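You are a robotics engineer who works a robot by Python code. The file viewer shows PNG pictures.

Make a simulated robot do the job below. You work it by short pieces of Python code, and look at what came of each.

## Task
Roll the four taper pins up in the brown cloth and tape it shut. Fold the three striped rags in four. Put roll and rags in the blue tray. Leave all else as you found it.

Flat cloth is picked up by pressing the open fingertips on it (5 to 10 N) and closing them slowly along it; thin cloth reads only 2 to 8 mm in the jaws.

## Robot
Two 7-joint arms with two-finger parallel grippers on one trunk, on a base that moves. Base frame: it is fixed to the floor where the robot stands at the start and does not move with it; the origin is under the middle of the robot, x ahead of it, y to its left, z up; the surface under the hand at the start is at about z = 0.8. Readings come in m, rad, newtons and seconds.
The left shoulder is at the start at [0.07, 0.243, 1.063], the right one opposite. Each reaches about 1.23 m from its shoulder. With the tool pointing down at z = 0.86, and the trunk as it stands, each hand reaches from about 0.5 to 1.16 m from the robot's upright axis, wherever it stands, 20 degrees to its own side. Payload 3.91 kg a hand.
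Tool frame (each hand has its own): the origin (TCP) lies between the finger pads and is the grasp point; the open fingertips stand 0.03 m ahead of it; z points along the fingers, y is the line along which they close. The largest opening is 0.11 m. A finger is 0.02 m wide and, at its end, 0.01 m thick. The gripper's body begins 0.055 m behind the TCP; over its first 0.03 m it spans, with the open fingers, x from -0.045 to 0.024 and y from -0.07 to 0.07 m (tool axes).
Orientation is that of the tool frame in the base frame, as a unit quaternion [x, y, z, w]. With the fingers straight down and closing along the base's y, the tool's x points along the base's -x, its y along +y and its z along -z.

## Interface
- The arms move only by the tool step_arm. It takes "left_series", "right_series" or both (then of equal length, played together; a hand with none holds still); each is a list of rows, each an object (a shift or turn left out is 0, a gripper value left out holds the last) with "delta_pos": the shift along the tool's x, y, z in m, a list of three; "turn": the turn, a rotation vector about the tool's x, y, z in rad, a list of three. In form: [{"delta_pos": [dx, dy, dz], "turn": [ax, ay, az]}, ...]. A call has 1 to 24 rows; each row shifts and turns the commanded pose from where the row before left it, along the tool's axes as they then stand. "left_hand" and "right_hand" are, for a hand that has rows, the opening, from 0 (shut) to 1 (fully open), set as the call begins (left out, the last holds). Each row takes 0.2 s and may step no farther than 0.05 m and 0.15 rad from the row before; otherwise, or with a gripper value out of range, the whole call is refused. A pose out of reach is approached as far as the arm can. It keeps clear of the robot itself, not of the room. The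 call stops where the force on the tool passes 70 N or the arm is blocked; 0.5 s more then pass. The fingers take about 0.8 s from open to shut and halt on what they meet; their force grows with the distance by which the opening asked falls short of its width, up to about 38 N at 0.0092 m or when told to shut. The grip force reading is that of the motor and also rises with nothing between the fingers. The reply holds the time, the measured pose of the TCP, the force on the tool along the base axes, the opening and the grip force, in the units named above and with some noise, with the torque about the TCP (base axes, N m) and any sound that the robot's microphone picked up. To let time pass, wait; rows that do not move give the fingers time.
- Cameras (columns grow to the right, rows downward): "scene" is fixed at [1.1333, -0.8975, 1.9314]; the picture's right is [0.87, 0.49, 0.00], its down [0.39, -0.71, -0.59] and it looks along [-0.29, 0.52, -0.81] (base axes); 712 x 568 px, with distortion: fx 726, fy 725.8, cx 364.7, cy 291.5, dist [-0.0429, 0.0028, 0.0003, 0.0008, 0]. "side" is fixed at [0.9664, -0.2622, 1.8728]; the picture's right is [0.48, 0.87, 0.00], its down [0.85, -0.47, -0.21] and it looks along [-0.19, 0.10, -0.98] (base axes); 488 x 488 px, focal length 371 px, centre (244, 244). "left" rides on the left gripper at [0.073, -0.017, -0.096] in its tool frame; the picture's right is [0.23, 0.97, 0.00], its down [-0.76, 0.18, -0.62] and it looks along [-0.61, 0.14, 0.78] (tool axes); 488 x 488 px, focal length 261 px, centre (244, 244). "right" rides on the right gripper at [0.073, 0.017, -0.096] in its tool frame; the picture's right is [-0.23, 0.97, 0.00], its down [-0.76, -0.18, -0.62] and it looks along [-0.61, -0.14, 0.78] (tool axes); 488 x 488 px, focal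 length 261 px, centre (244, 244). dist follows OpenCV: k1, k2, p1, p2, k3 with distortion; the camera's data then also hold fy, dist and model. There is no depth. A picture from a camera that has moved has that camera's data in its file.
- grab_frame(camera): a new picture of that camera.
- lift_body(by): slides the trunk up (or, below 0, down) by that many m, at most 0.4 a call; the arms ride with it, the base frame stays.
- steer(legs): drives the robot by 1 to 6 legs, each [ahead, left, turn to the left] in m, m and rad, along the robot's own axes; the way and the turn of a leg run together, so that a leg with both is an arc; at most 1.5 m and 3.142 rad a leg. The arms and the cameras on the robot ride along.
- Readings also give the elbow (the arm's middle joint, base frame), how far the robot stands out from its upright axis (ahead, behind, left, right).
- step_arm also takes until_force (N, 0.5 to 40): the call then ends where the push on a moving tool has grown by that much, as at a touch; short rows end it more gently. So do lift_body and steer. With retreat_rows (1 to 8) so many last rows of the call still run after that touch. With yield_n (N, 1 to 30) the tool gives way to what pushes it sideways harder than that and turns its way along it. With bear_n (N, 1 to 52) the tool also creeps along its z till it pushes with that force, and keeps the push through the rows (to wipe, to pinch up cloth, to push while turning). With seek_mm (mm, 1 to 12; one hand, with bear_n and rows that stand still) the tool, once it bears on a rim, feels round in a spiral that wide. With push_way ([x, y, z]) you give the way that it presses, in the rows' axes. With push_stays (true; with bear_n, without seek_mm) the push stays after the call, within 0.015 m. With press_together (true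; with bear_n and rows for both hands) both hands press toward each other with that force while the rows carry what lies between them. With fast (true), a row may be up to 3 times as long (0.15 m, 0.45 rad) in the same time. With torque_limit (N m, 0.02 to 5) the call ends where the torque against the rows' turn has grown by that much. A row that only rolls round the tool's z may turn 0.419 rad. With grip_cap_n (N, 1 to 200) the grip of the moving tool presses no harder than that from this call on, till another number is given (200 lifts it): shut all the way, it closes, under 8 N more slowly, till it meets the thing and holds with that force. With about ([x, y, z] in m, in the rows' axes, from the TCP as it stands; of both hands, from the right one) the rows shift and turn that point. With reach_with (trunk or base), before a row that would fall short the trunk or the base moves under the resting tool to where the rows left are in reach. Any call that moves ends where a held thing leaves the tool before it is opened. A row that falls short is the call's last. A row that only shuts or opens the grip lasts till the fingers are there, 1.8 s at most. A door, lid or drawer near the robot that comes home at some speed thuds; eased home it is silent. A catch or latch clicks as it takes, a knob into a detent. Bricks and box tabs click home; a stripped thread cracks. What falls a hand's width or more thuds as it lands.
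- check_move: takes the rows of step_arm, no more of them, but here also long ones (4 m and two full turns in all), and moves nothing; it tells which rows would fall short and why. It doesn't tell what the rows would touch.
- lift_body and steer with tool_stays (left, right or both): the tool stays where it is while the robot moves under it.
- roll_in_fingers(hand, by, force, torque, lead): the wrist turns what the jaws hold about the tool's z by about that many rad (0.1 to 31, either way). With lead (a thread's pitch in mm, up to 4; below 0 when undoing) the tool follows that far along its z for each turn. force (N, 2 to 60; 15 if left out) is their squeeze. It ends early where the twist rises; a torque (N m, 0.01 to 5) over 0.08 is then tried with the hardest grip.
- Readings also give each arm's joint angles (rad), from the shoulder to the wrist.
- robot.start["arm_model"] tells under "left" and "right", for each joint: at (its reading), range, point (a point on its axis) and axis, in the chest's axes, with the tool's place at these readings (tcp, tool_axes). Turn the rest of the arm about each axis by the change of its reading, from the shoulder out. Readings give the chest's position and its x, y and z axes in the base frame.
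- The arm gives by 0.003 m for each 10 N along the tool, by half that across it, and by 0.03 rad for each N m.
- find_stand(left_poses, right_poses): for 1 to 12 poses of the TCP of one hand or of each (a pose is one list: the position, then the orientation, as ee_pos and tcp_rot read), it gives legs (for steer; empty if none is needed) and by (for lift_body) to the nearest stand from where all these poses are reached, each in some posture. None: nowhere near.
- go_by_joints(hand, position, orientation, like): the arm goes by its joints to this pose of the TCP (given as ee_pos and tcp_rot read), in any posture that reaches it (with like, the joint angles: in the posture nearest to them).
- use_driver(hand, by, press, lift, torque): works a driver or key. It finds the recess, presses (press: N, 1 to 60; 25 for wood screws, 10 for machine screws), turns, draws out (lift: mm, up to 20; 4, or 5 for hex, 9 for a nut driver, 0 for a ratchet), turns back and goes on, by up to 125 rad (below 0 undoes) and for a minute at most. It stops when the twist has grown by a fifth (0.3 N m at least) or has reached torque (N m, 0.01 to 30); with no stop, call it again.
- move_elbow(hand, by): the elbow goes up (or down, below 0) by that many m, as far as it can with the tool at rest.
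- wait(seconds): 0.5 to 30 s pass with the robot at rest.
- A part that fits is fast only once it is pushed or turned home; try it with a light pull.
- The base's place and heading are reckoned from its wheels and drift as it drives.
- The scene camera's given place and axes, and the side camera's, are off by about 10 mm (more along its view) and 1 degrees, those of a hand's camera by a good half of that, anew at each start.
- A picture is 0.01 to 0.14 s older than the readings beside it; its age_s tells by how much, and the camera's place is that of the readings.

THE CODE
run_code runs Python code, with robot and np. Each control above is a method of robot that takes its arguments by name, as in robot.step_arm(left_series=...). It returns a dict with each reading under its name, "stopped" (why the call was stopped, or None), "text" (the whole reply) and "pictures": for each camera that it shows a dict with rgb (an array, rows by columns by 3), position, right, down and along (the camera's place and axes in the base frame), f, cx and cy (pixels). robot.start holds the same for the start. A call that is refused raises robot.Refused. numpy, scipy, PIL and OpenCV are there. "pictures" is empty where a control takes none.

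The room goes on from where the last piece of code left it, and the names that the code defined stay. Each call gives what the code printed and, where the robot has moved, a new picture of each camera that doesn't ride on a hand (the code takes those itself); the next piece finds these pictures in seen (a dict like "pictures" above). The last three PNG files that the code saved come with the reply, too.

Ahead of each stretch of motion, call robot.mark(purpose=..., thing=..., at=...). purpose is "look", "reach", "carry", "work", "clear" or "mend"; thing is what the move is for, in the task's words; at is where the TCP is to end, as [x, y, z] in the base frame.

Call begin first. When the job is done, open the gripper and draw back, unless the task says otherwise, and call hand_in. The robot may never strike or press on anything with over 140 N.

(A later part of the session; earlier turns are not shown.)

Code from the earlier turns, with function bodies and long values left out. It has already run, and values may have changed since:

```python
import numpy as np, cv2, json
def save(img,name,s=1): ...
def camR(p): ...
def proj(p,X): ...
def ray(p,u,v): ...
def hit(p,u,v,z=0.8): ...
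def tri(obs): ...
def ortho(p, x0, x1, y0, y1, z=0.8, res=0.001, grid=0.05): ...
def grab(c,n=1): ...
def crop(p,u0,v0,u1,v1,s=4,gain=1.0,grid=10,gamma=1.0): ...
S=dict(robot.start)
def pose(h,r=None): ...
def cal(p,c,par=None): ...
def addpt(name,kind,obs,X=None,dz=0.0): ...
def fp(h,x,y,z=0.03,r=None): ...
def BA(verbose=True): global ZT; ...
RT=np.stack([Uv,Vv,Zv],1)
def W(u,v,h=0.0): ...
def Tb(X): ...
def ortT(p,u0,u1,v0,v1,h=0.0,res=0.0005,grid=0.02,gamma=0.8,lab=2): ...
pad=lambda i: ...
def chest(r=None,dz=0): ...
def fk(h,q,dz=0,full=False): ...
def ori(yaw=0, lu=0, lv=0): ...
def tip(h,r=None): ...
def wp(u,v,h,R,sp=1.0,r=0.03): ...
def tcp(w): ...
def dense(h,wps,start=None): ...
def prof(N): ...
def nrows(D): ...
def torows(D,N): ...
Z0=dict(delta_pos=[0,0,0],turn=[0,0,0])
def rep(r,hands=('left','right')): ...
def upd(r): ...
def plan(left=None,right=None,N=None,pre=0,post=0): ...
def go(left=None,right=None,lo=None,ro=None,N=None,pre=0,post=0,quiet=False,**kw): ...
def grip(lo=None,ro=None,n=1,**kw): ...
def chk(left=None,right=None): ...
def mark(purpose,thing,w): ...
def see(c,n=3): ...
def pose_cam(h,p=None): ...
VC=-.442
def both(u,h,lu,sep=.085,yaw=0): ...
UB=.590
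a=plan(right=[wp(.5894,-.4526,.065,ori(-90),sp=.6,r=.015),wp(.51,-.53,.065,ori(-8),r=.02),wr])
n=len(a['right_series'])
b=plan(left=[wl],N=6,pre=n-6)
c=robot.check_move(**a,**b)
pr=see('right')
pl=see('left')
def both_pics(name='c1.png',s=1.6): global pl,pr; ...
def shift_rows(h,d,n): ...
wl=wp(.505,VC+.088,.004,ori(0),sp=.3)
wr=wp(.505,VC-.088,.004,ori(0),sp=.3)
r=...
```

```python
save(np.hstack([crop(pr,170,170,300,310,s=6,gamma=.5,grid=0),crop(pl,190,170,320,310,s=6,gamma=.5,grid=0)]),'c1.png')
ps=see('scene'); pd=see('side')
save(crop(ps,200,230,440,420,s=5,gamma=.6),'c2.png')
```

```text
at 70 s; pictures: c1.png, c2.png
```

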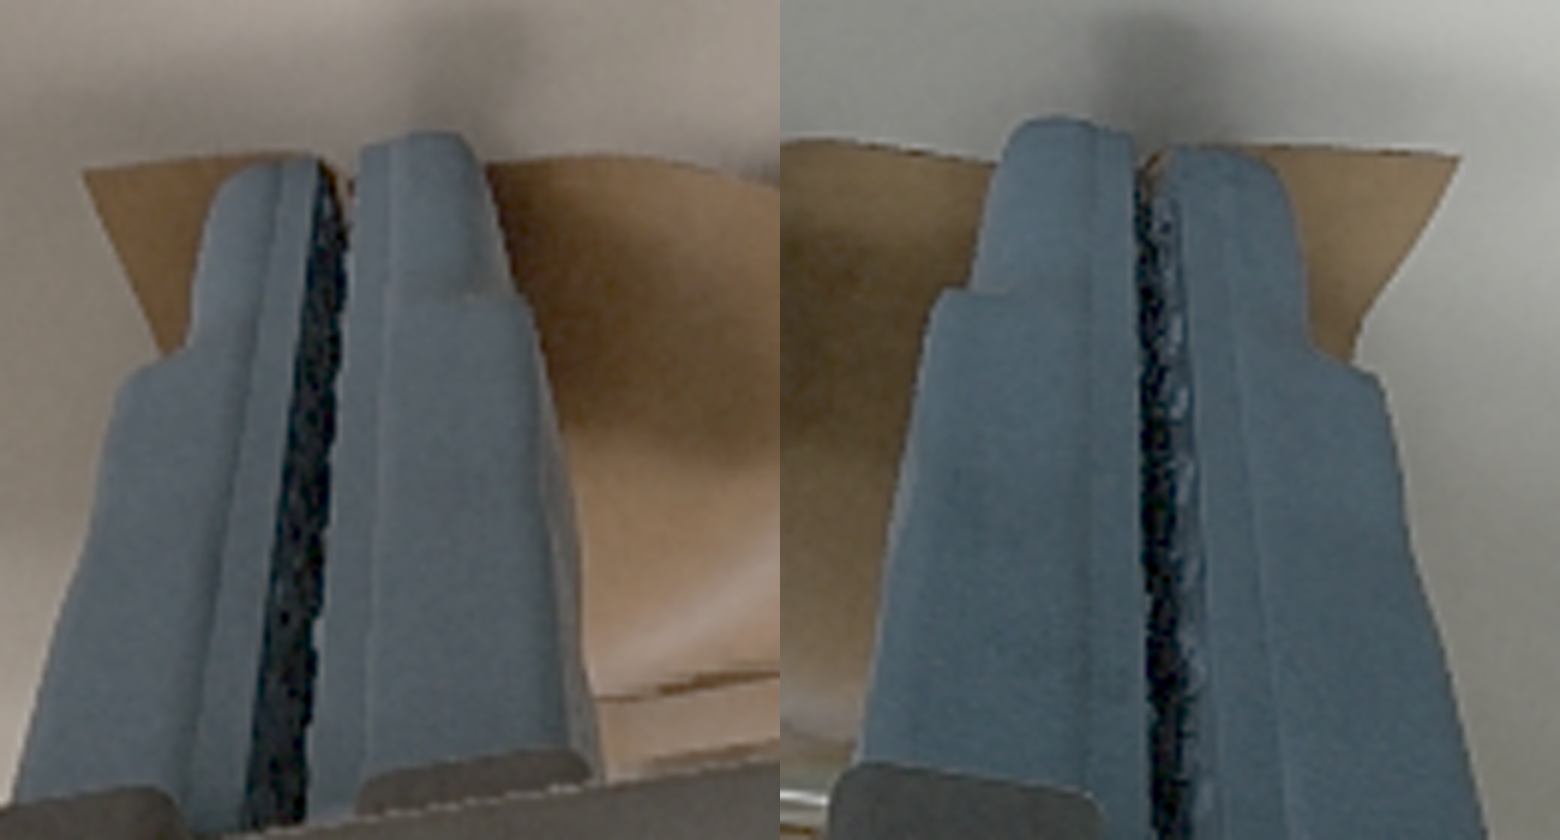

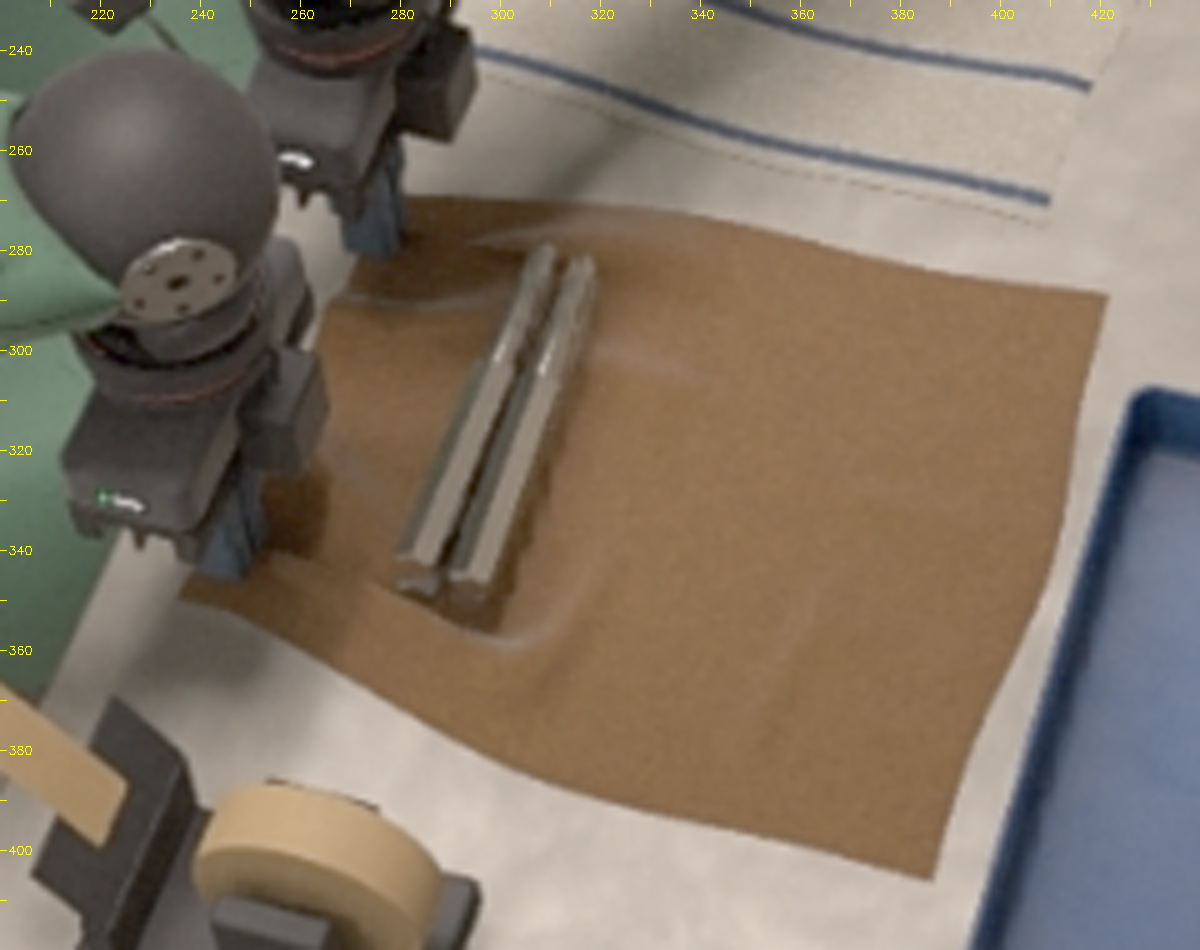

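```python
def qwp(u,v,h,lu,side=-1,**k):
    # (u,v,h) is the fingertip's corner on the tool's x side 'side'
    R=ori(0,lu); w=wp(u,v,h,R,**k); w['p']=w['p']-R.apply([side*.01,0,0]); return w
seq=[(.518,.020,6,.077),(.535,.042,20,.082),(.555,.054,35,.086),(.575,.059,48,.087)]
Lw=[qwp(u,VC+s,h+.002,t,sp=.3,r=.01) for u,h,t,s in seq]; Rw=[qwp(u,VC-s,h+.002,t,sp=.3,r=.01) for u,h,t,s in seq]
mark('work','brown cloth',Rw[-1])
r=go(left=Lw,right=Rw,lo=0,ro=0,pre=2,grip_cap_n=25)
both_pics()
ps=see('scene'); pd=see('side')
save(np.hstack([crop(ps,200,230,440,420,s=4,gamma=.6),crop(pd,100,160,290,350,s=4,gamma=.6)]),'c2.png')
```

```text
t=72.4 stop=None
  left tip=[ 0.5683 -0.3552  0.0654] open=0.0019 grip=23.4 F=[ 0.1 -3.6 -0.3]
  right tip=[ 0.5675 -0.5277  0.0672] open=0.0019 grip=21.9 F=[-0.7  4.7 -0.1]
  left joints allow a turn about the tool's z of: [4.712, -1.745] | right joints allow a turn about the tool's z of: [5.76, -0.349]
at 72 s; pictures: scene, side, c1.png, c2.png
```

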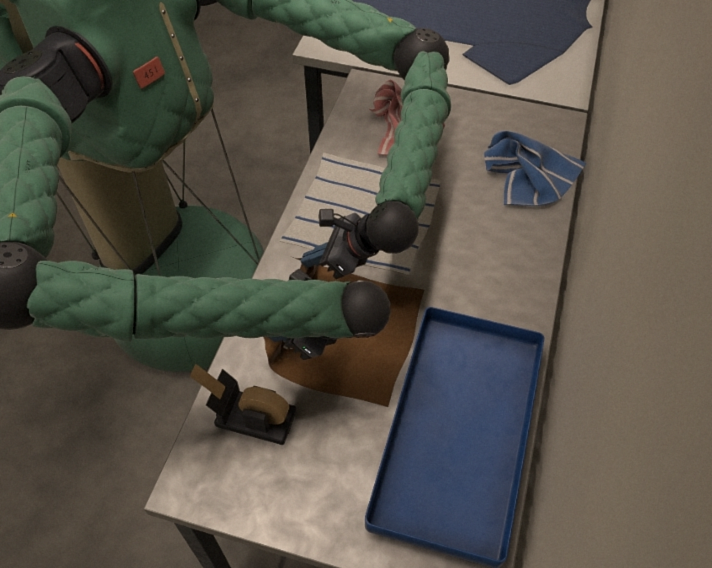

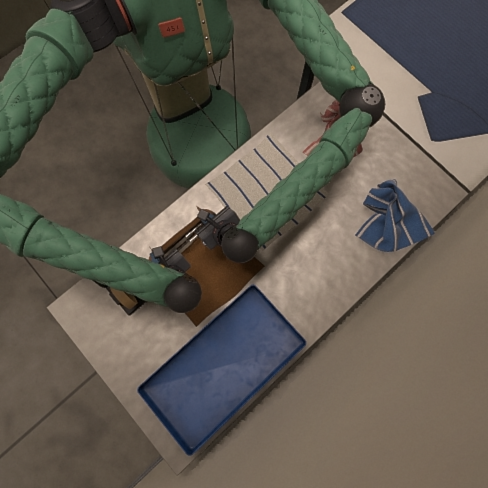

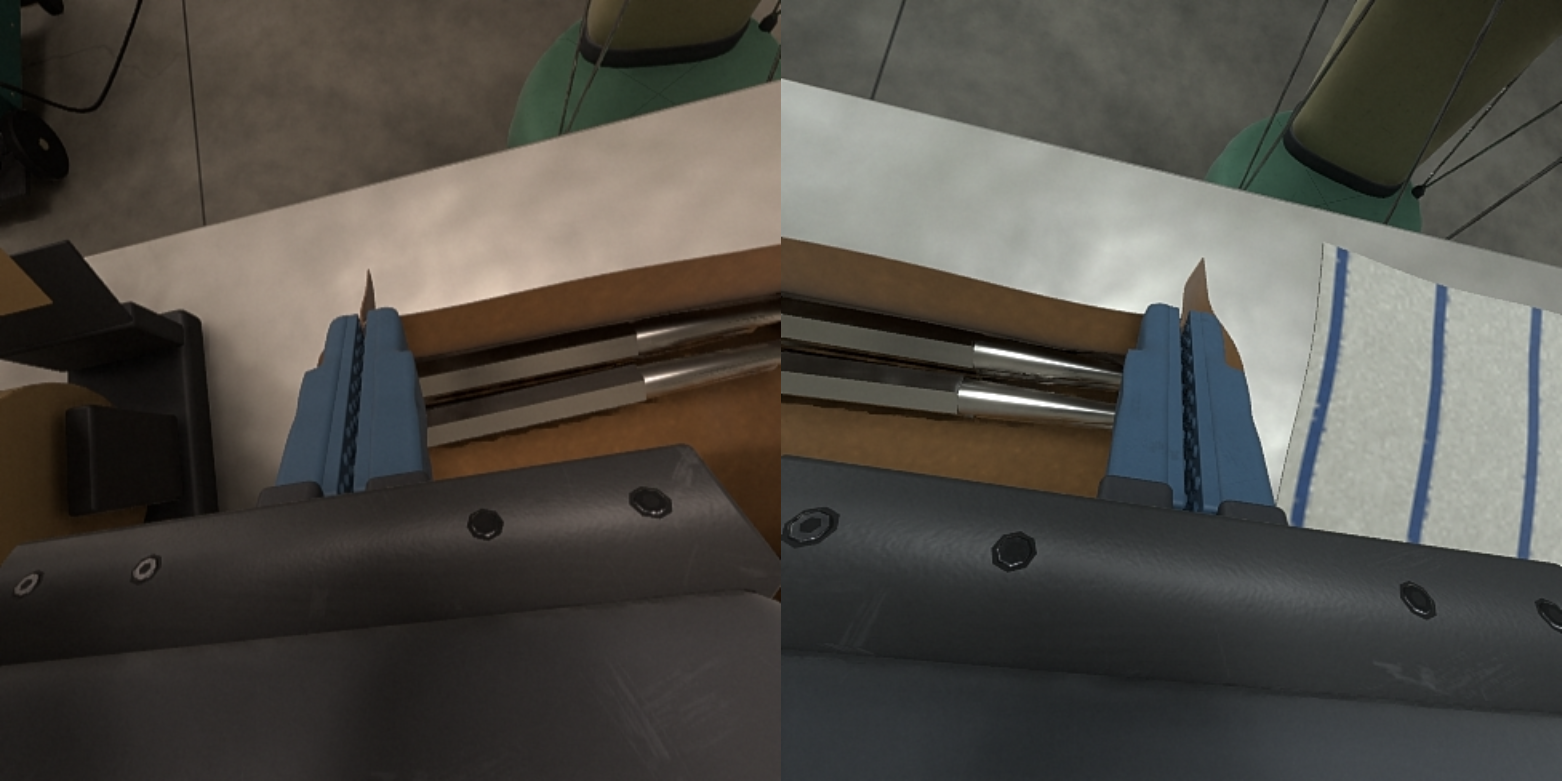

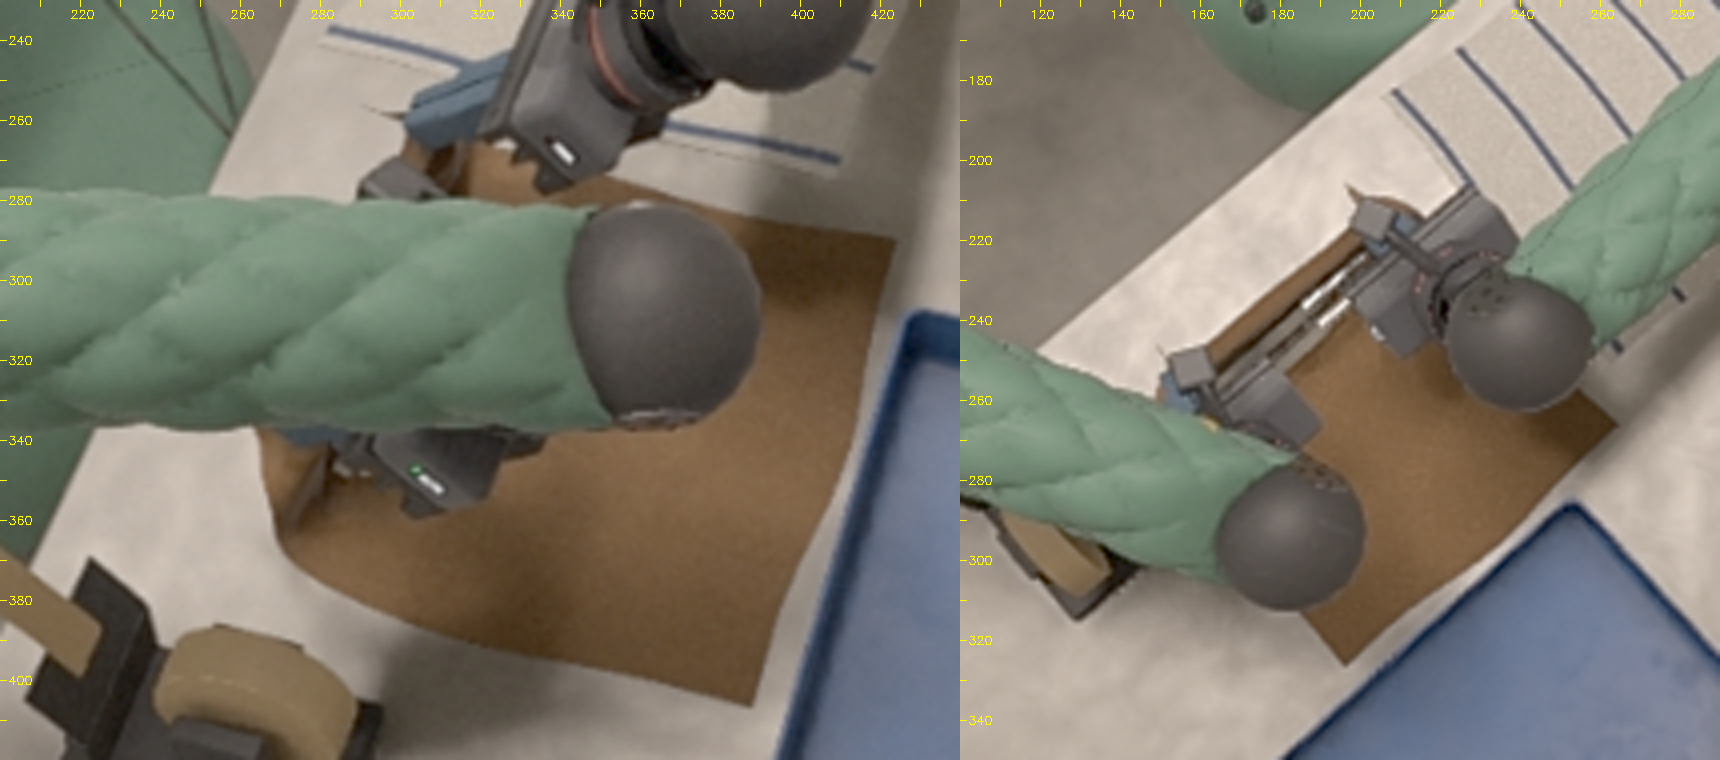

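```python
seq=[(.590,.055,58,.0845),(.599,.045,68,.084)]
Lw=[qwp(u,VC+s,h,t,sp=.2,r=.005) for u,h,t,s in seq]; Rw=[qwp(u,VC-s,h,t,sp=.2,r=.005) for u,h,t,s in seq]
c=chk(left=Lw,right=Rw)
if 'every row' in c['text']:
    mark('work','brown cloth',Rw[-1])
    r=go(left=Lw,right=Rw)
both_pics()
ps=see('scene'); pd=see('side')
save(np.hstack([crop(ps,200,230,440,420,s=4,gamma=.6),crop(pd,100,160,290,350,s=4,gamma=.6)]),'c2.png')
print(S['left_joint angles'],S['right_joint angles'],S['left_elbow'],S['right_elbow'])
```

```text
right hand would fall short: row 2 (row 2: joint 3, 6 at its end (1 is at the shoulder); short by 0.008 m and 0.087 rad; the last pose is in reach with the trunk moved by -0.05 m; with reach_with the robot looks for a place from which the rows are in reach)
[1.433, 0.157, -1.468, 1.452, 2.258, -1.646, 1.56] [1.887, 0.867, -2.101, 1.656, -0.991, 2.007, -2.625] [0.605, 0.29, 0.992] [0.431, -0.634, 1.162]
at 72 s; pictures: scene, side, c1.png, c2.png
```

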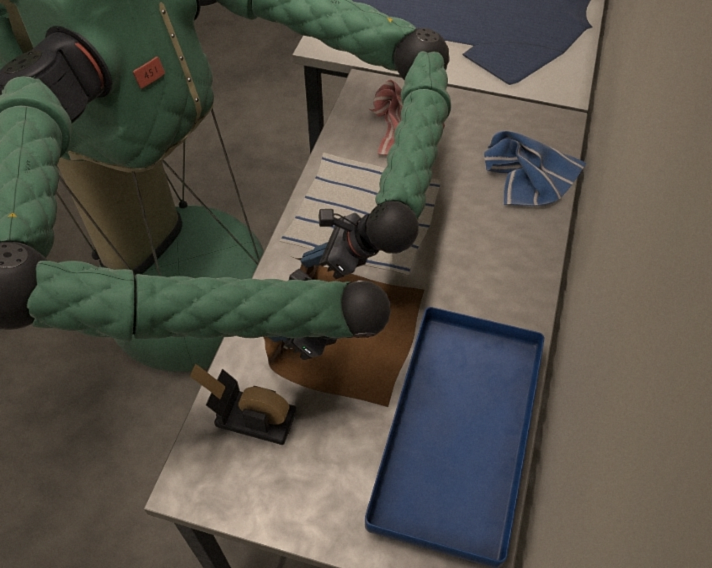

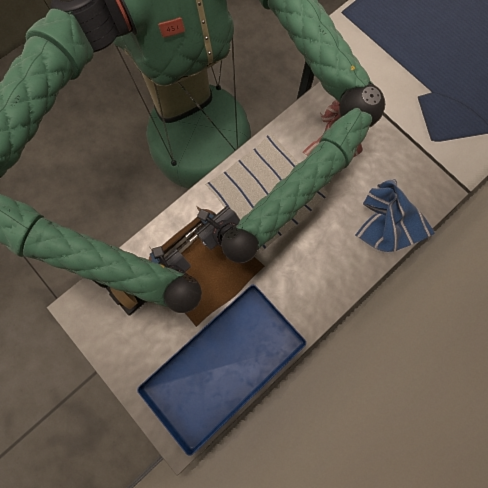

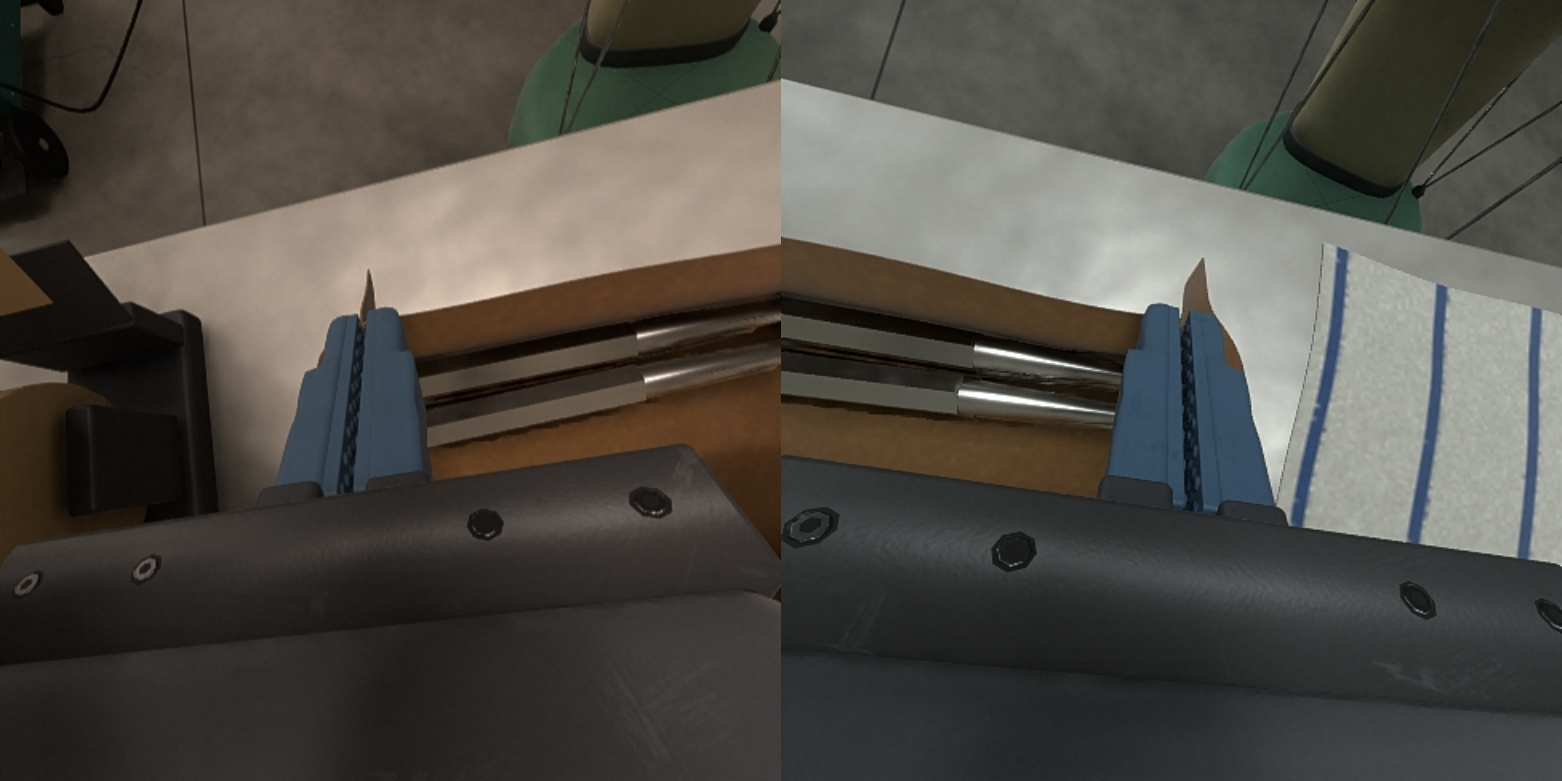

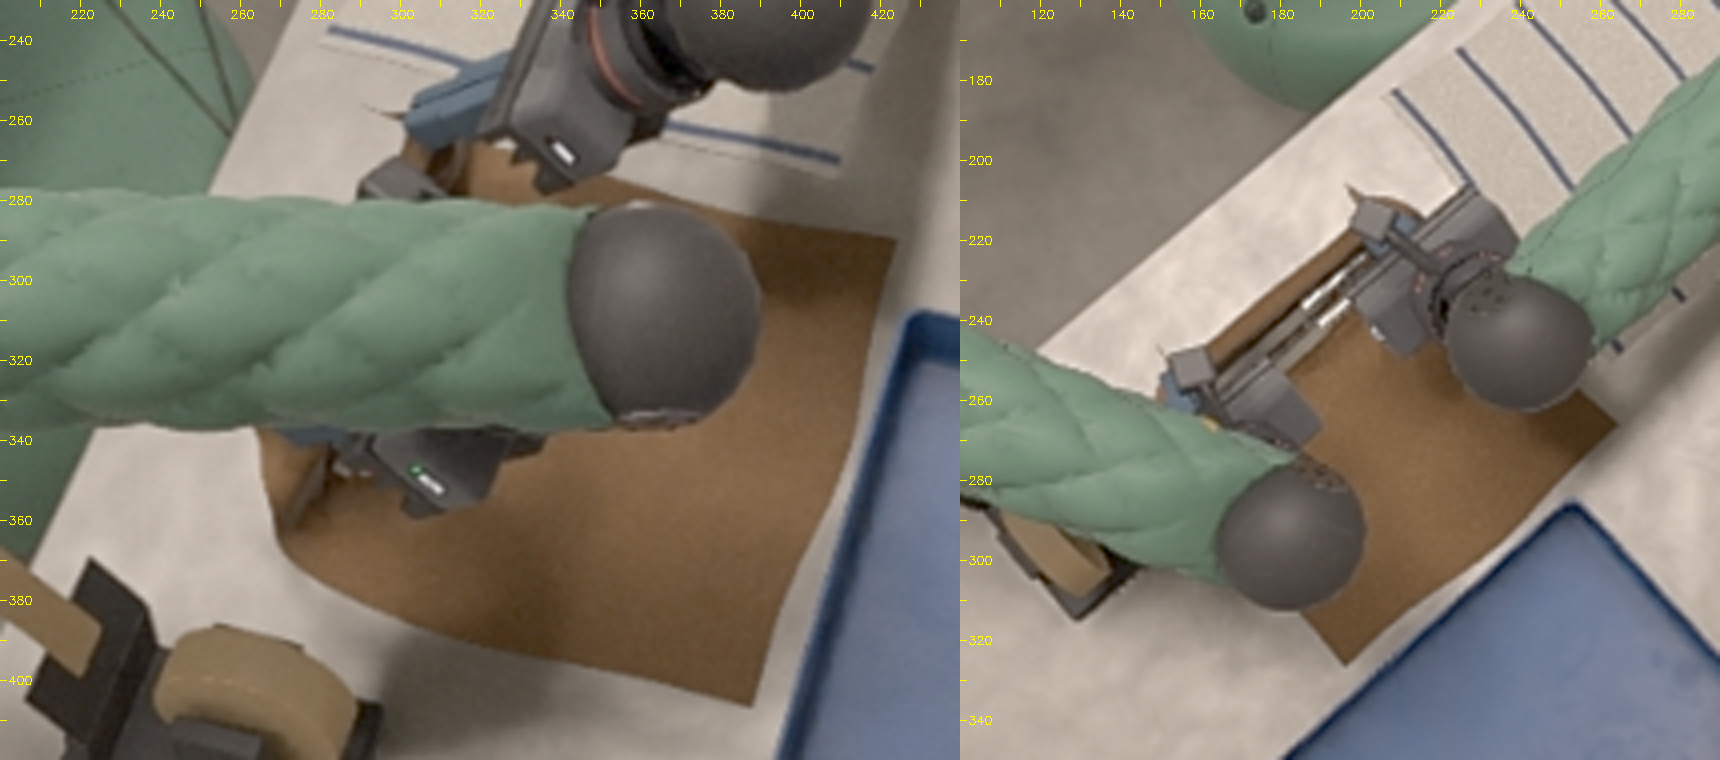

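```python
seq=[(.590,.055,55,.0845),(.599,.044,58,.084)]
Lw=[qwp(u,VC+s,h,t,sp=.2,r=.005) for u,h,t,s in seq]; Rw=[qwp(u,VC-s,h,t,sp=.2,r=.005) for u,h,t,s in seq]
c=chk(left=Lw,right=Rw)
if 'every row' in c['text']:
    mark('work','brown cloth',Rw[-1])
    r=go(left=Lw,right=Rw)
both_pics()
ps=see('scene'); pd=see('side')
save(np.hstack([crop(ps,200,230,440,420,s=4,gamma=.6),crop(pd,100,160,290,350,s=4,gamma=.6)]),'c2.png')
print(S['left_joint angles'],S['right_joint angles'],S['left_elbow'],S['right_elbow'])
```

```text
every row is in reach
t=73.9 stop=None
  left tip=[ 0.593  -0.3578  0.0521] open=0.0019 grip=23.3 F=[ 0.1 -0.8  0. ]
  right tip=[ 0.5935 -0.5274  0.0512] open=0.0019 grip=22.0 F=[-0.9  0.9  0.3]
  left joints allow a turn about the tool's z of: [4.538, -1.745] | right joints allow a turn about the tool's z of: [5.76, -0.175]
[1.381, 0.124, -1.454, 1.314, 2.361, -1.742, 1.513] [1.969, 0.674, -2.389, 1.515, -0.834, 2.007, -2.77] [0.602, 0.273, 0.965] [0.485, -0.56, 1.208]
at 74 s; pictures: scene, side, c1.png, c2.png
```

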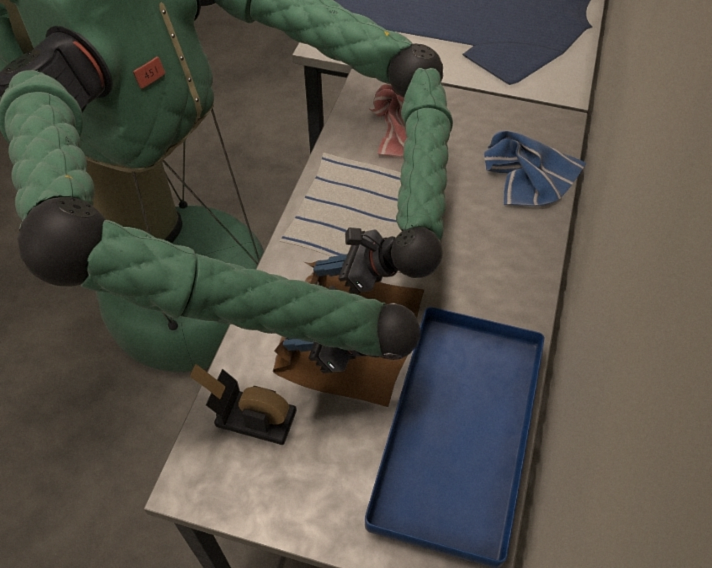

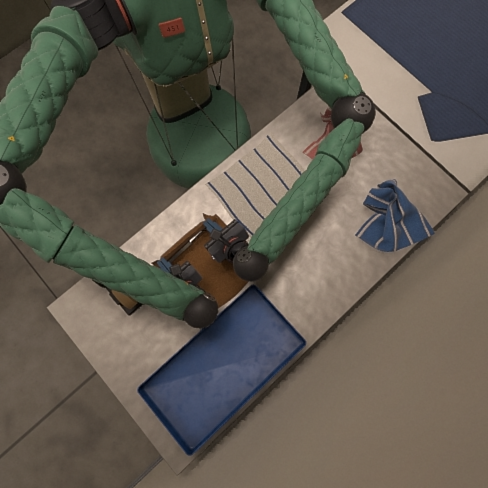

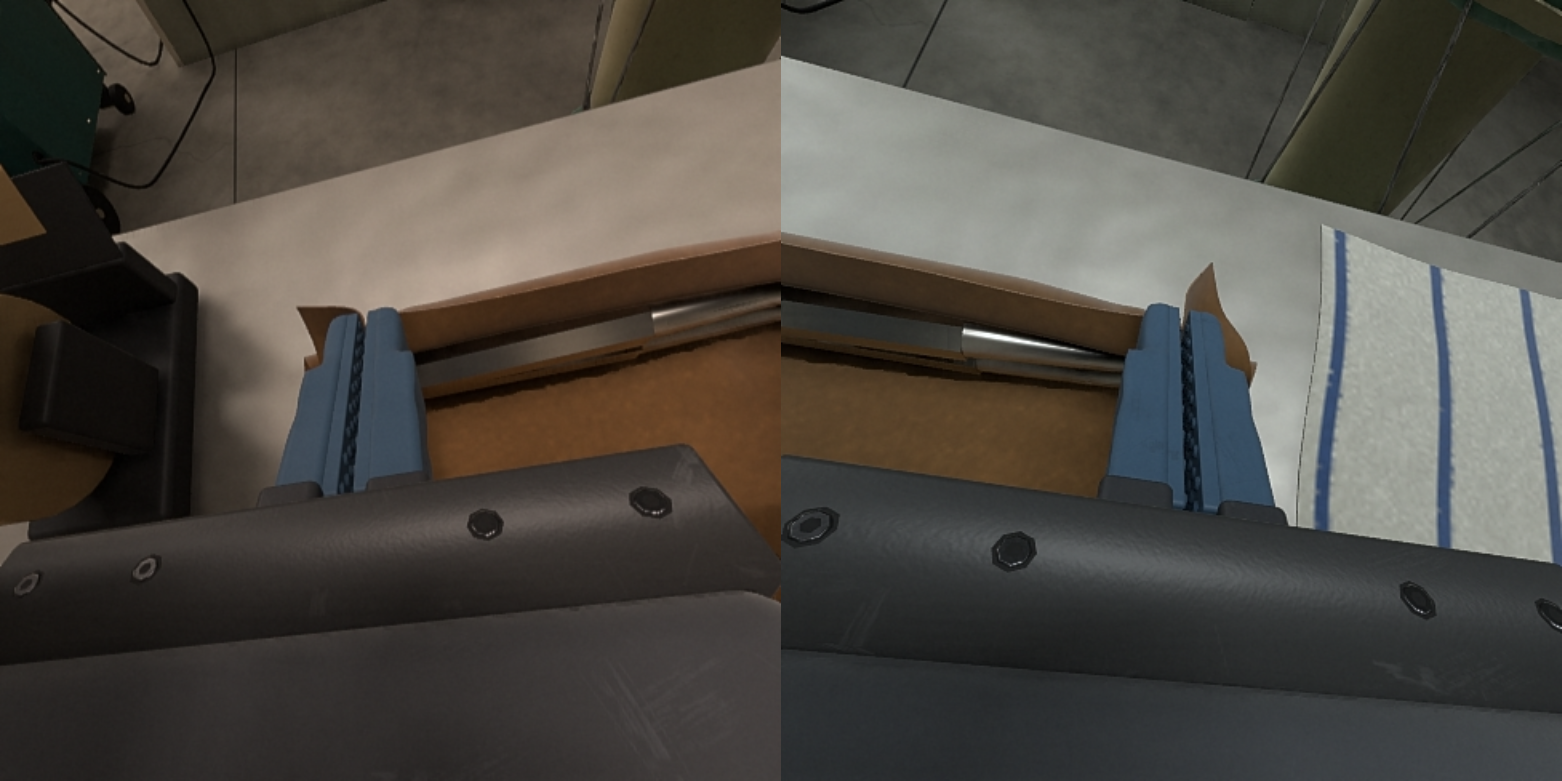

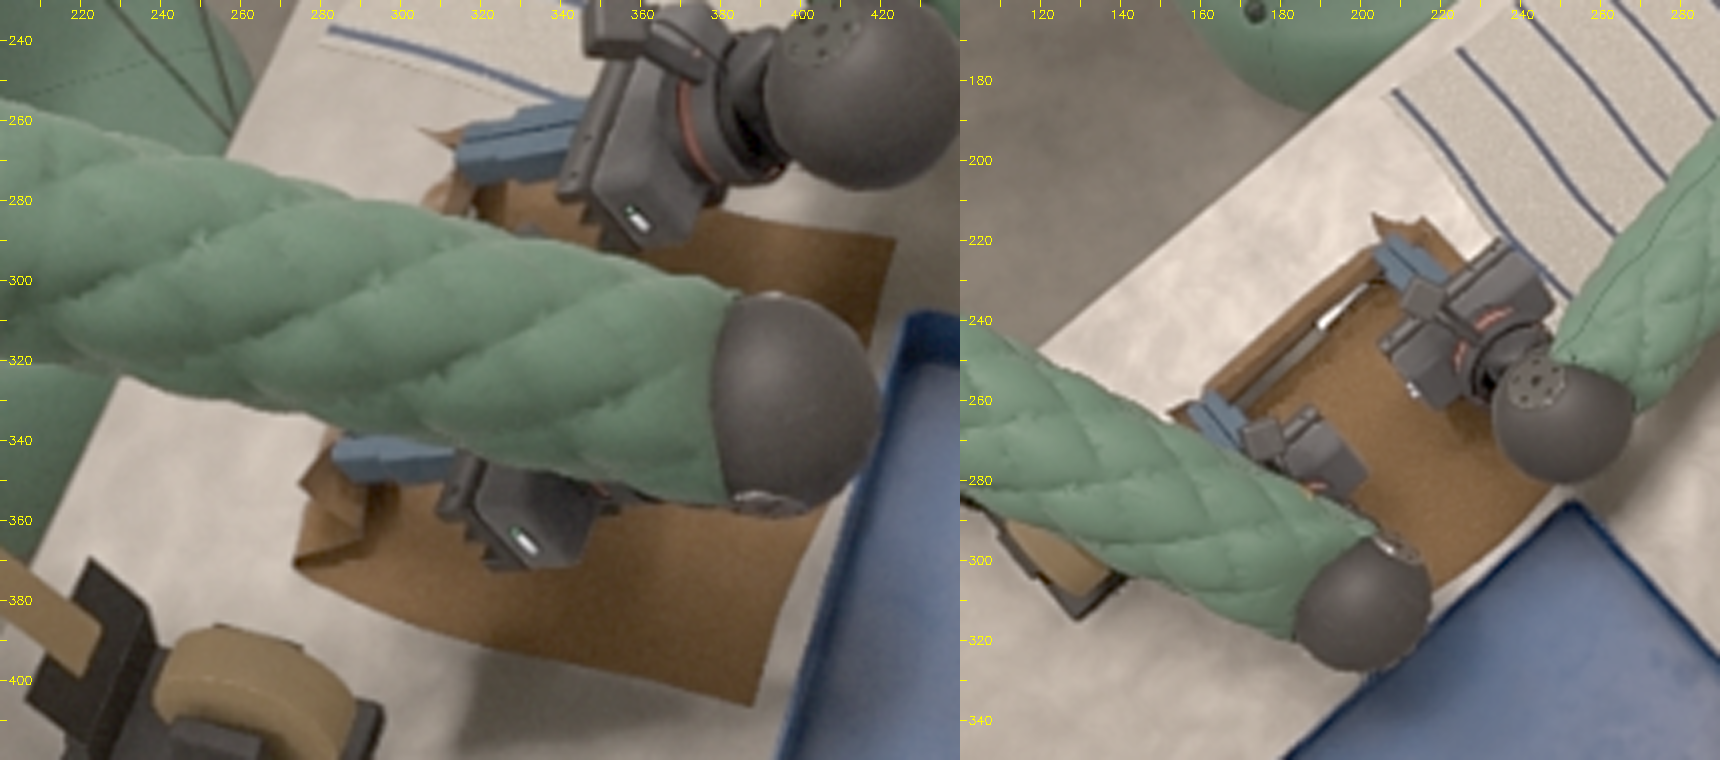

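```python
seq=[(.611,.040,58,.084)]
Lw=[qwp(u,VC+s,h,t,sp=.08,r=.005) for u,h,t,s in seq]; Rw=[qwp(u,VC-s,h,t,sp=.08,r=.005) for u,h,t,s in seq]
c=chk(left=Lw,right=Rw)
mark('work','brown cloth',Rw[-1])
r=go(left=Lw,right=Rw,until_force=3)
both_pics()
ps=see('scene'); pd=see('side')
save(np.hstack([crop(ps,200,230,440,420,s=4,gamma=.6),crop(pd,100,160,290,350,s=4,gamma=.6)]),'c2.png')
```

```text
every row is in reach
t=75.4 stop=None
  left tip=[ 0.6057 -0.3576  0.0492] open=0.0019 grip=23.1 F=[0.1 0.4 0.6]
  right tip=[ 0.6062 -0.5264  0.0486] open=0.0019 grip=22.3 F=[-0.6  0.4  0.4]
  left joints allow a turn about the tool's z of: [4.538, -1.745] | right joints allow a turn about the tool's z of: [5.76, -0.175]
at 75 s; pictures: scene, side, c1.png, c2.png
```

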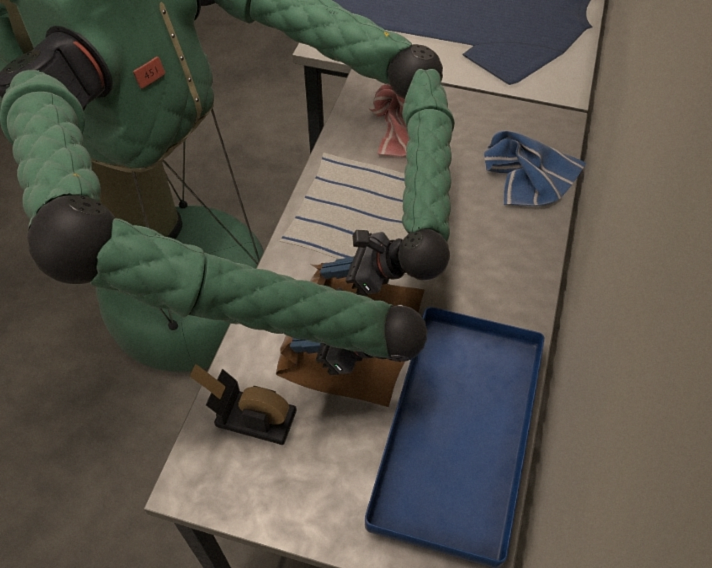

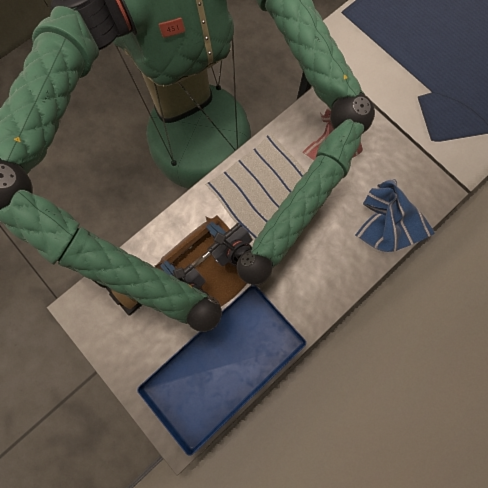

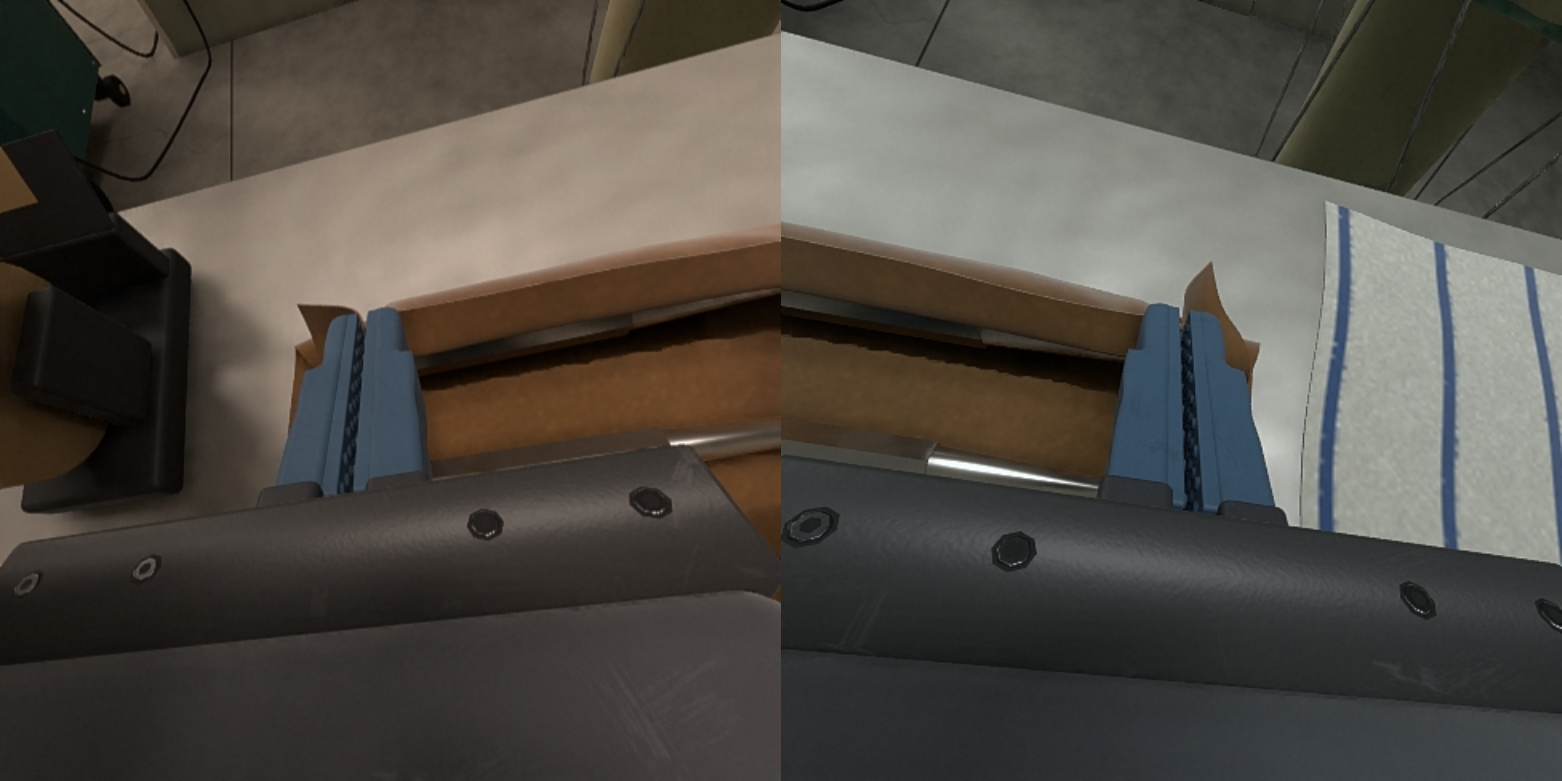

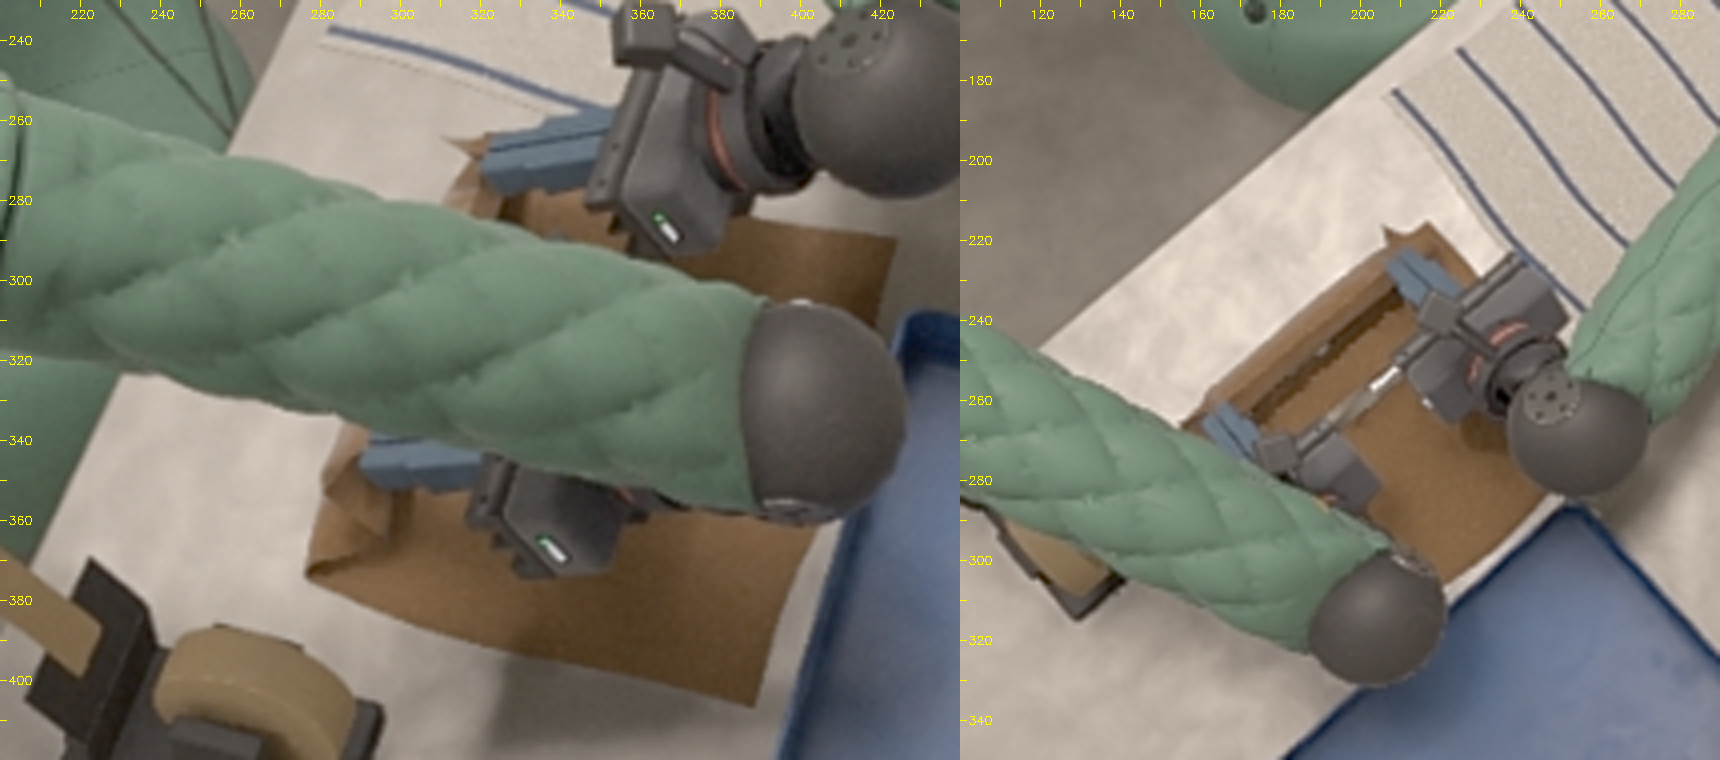

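```python
mark('clear','brown cloth',wp(.785,VC-.095,.07,ori(0)))
grip(lo=.016,ro=.016)
Lw=[wp(.64,VC+.088,.068,ori(0,55),sp=.4,r=.02),wp(.785,VC+.092,.07,ori(0))]; Rw=[wp(.64,VC-.088,.068,ori(0,55),sp=.4,r=.02),wp(.785,VC-.092,.07,ori(0))]
r=go(left=Lw,right=Rw,lo=.04,ro=.04)
both_pics()
ps=see('scene'); pd=see('side')
save(np.hstack([crop(ps,200,230,440,420,s=4,gamma=.6),crop(pd,100,160,290,350,s=4,gamma=.6)]),'c2.png')
print(S['left_joint angles'],S['right_joint angles'],S['left_elbow'],S['right_elbow'])
```

```text
t=76.0 stop=None
  left tip=[ 0.6063 -0.3576  0.0486] open=0.0159 grip=0.0 F=[-0.1  0.6  0.5]
  right tip=[ 0.6062 -0.526   0.0488] open=0.0159 grip=0.2 F=[-0.3  0.1  0.5]
  left joints allow a turn about the tool's z of: [4.538, -1.745] | right joints allow a turn about the tool's z of: [5.76, -0.175]
t=78.7 stop=None
  left tip=[ 0.785  -0.3493  0.0704] open=0.0397 grip=0.1 F=[-0.   0.4 -0.6]
  right tip=[ 0.7847 -0.5339  0.0694] open=0.0397 grip=0.0 F=[-0.2 -0.3  0.2]
  left joints allow a turn about the tool's z of: [4.363, -1.571] | right joints allow a turn about the tool's z of: [5.76, -0.175]
[1.665, 0.154, -1.641, 1.344, 1.663, -1.522, 1.41] [1.922, 0.789, -2.044, 1.508, -1.316, 1.374, -2.733] [0.608, 0.289, 1.111] [0.455, -0.603, 1.186]
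at 79 s; pictures: scene, side, c1.png, c2.png
```

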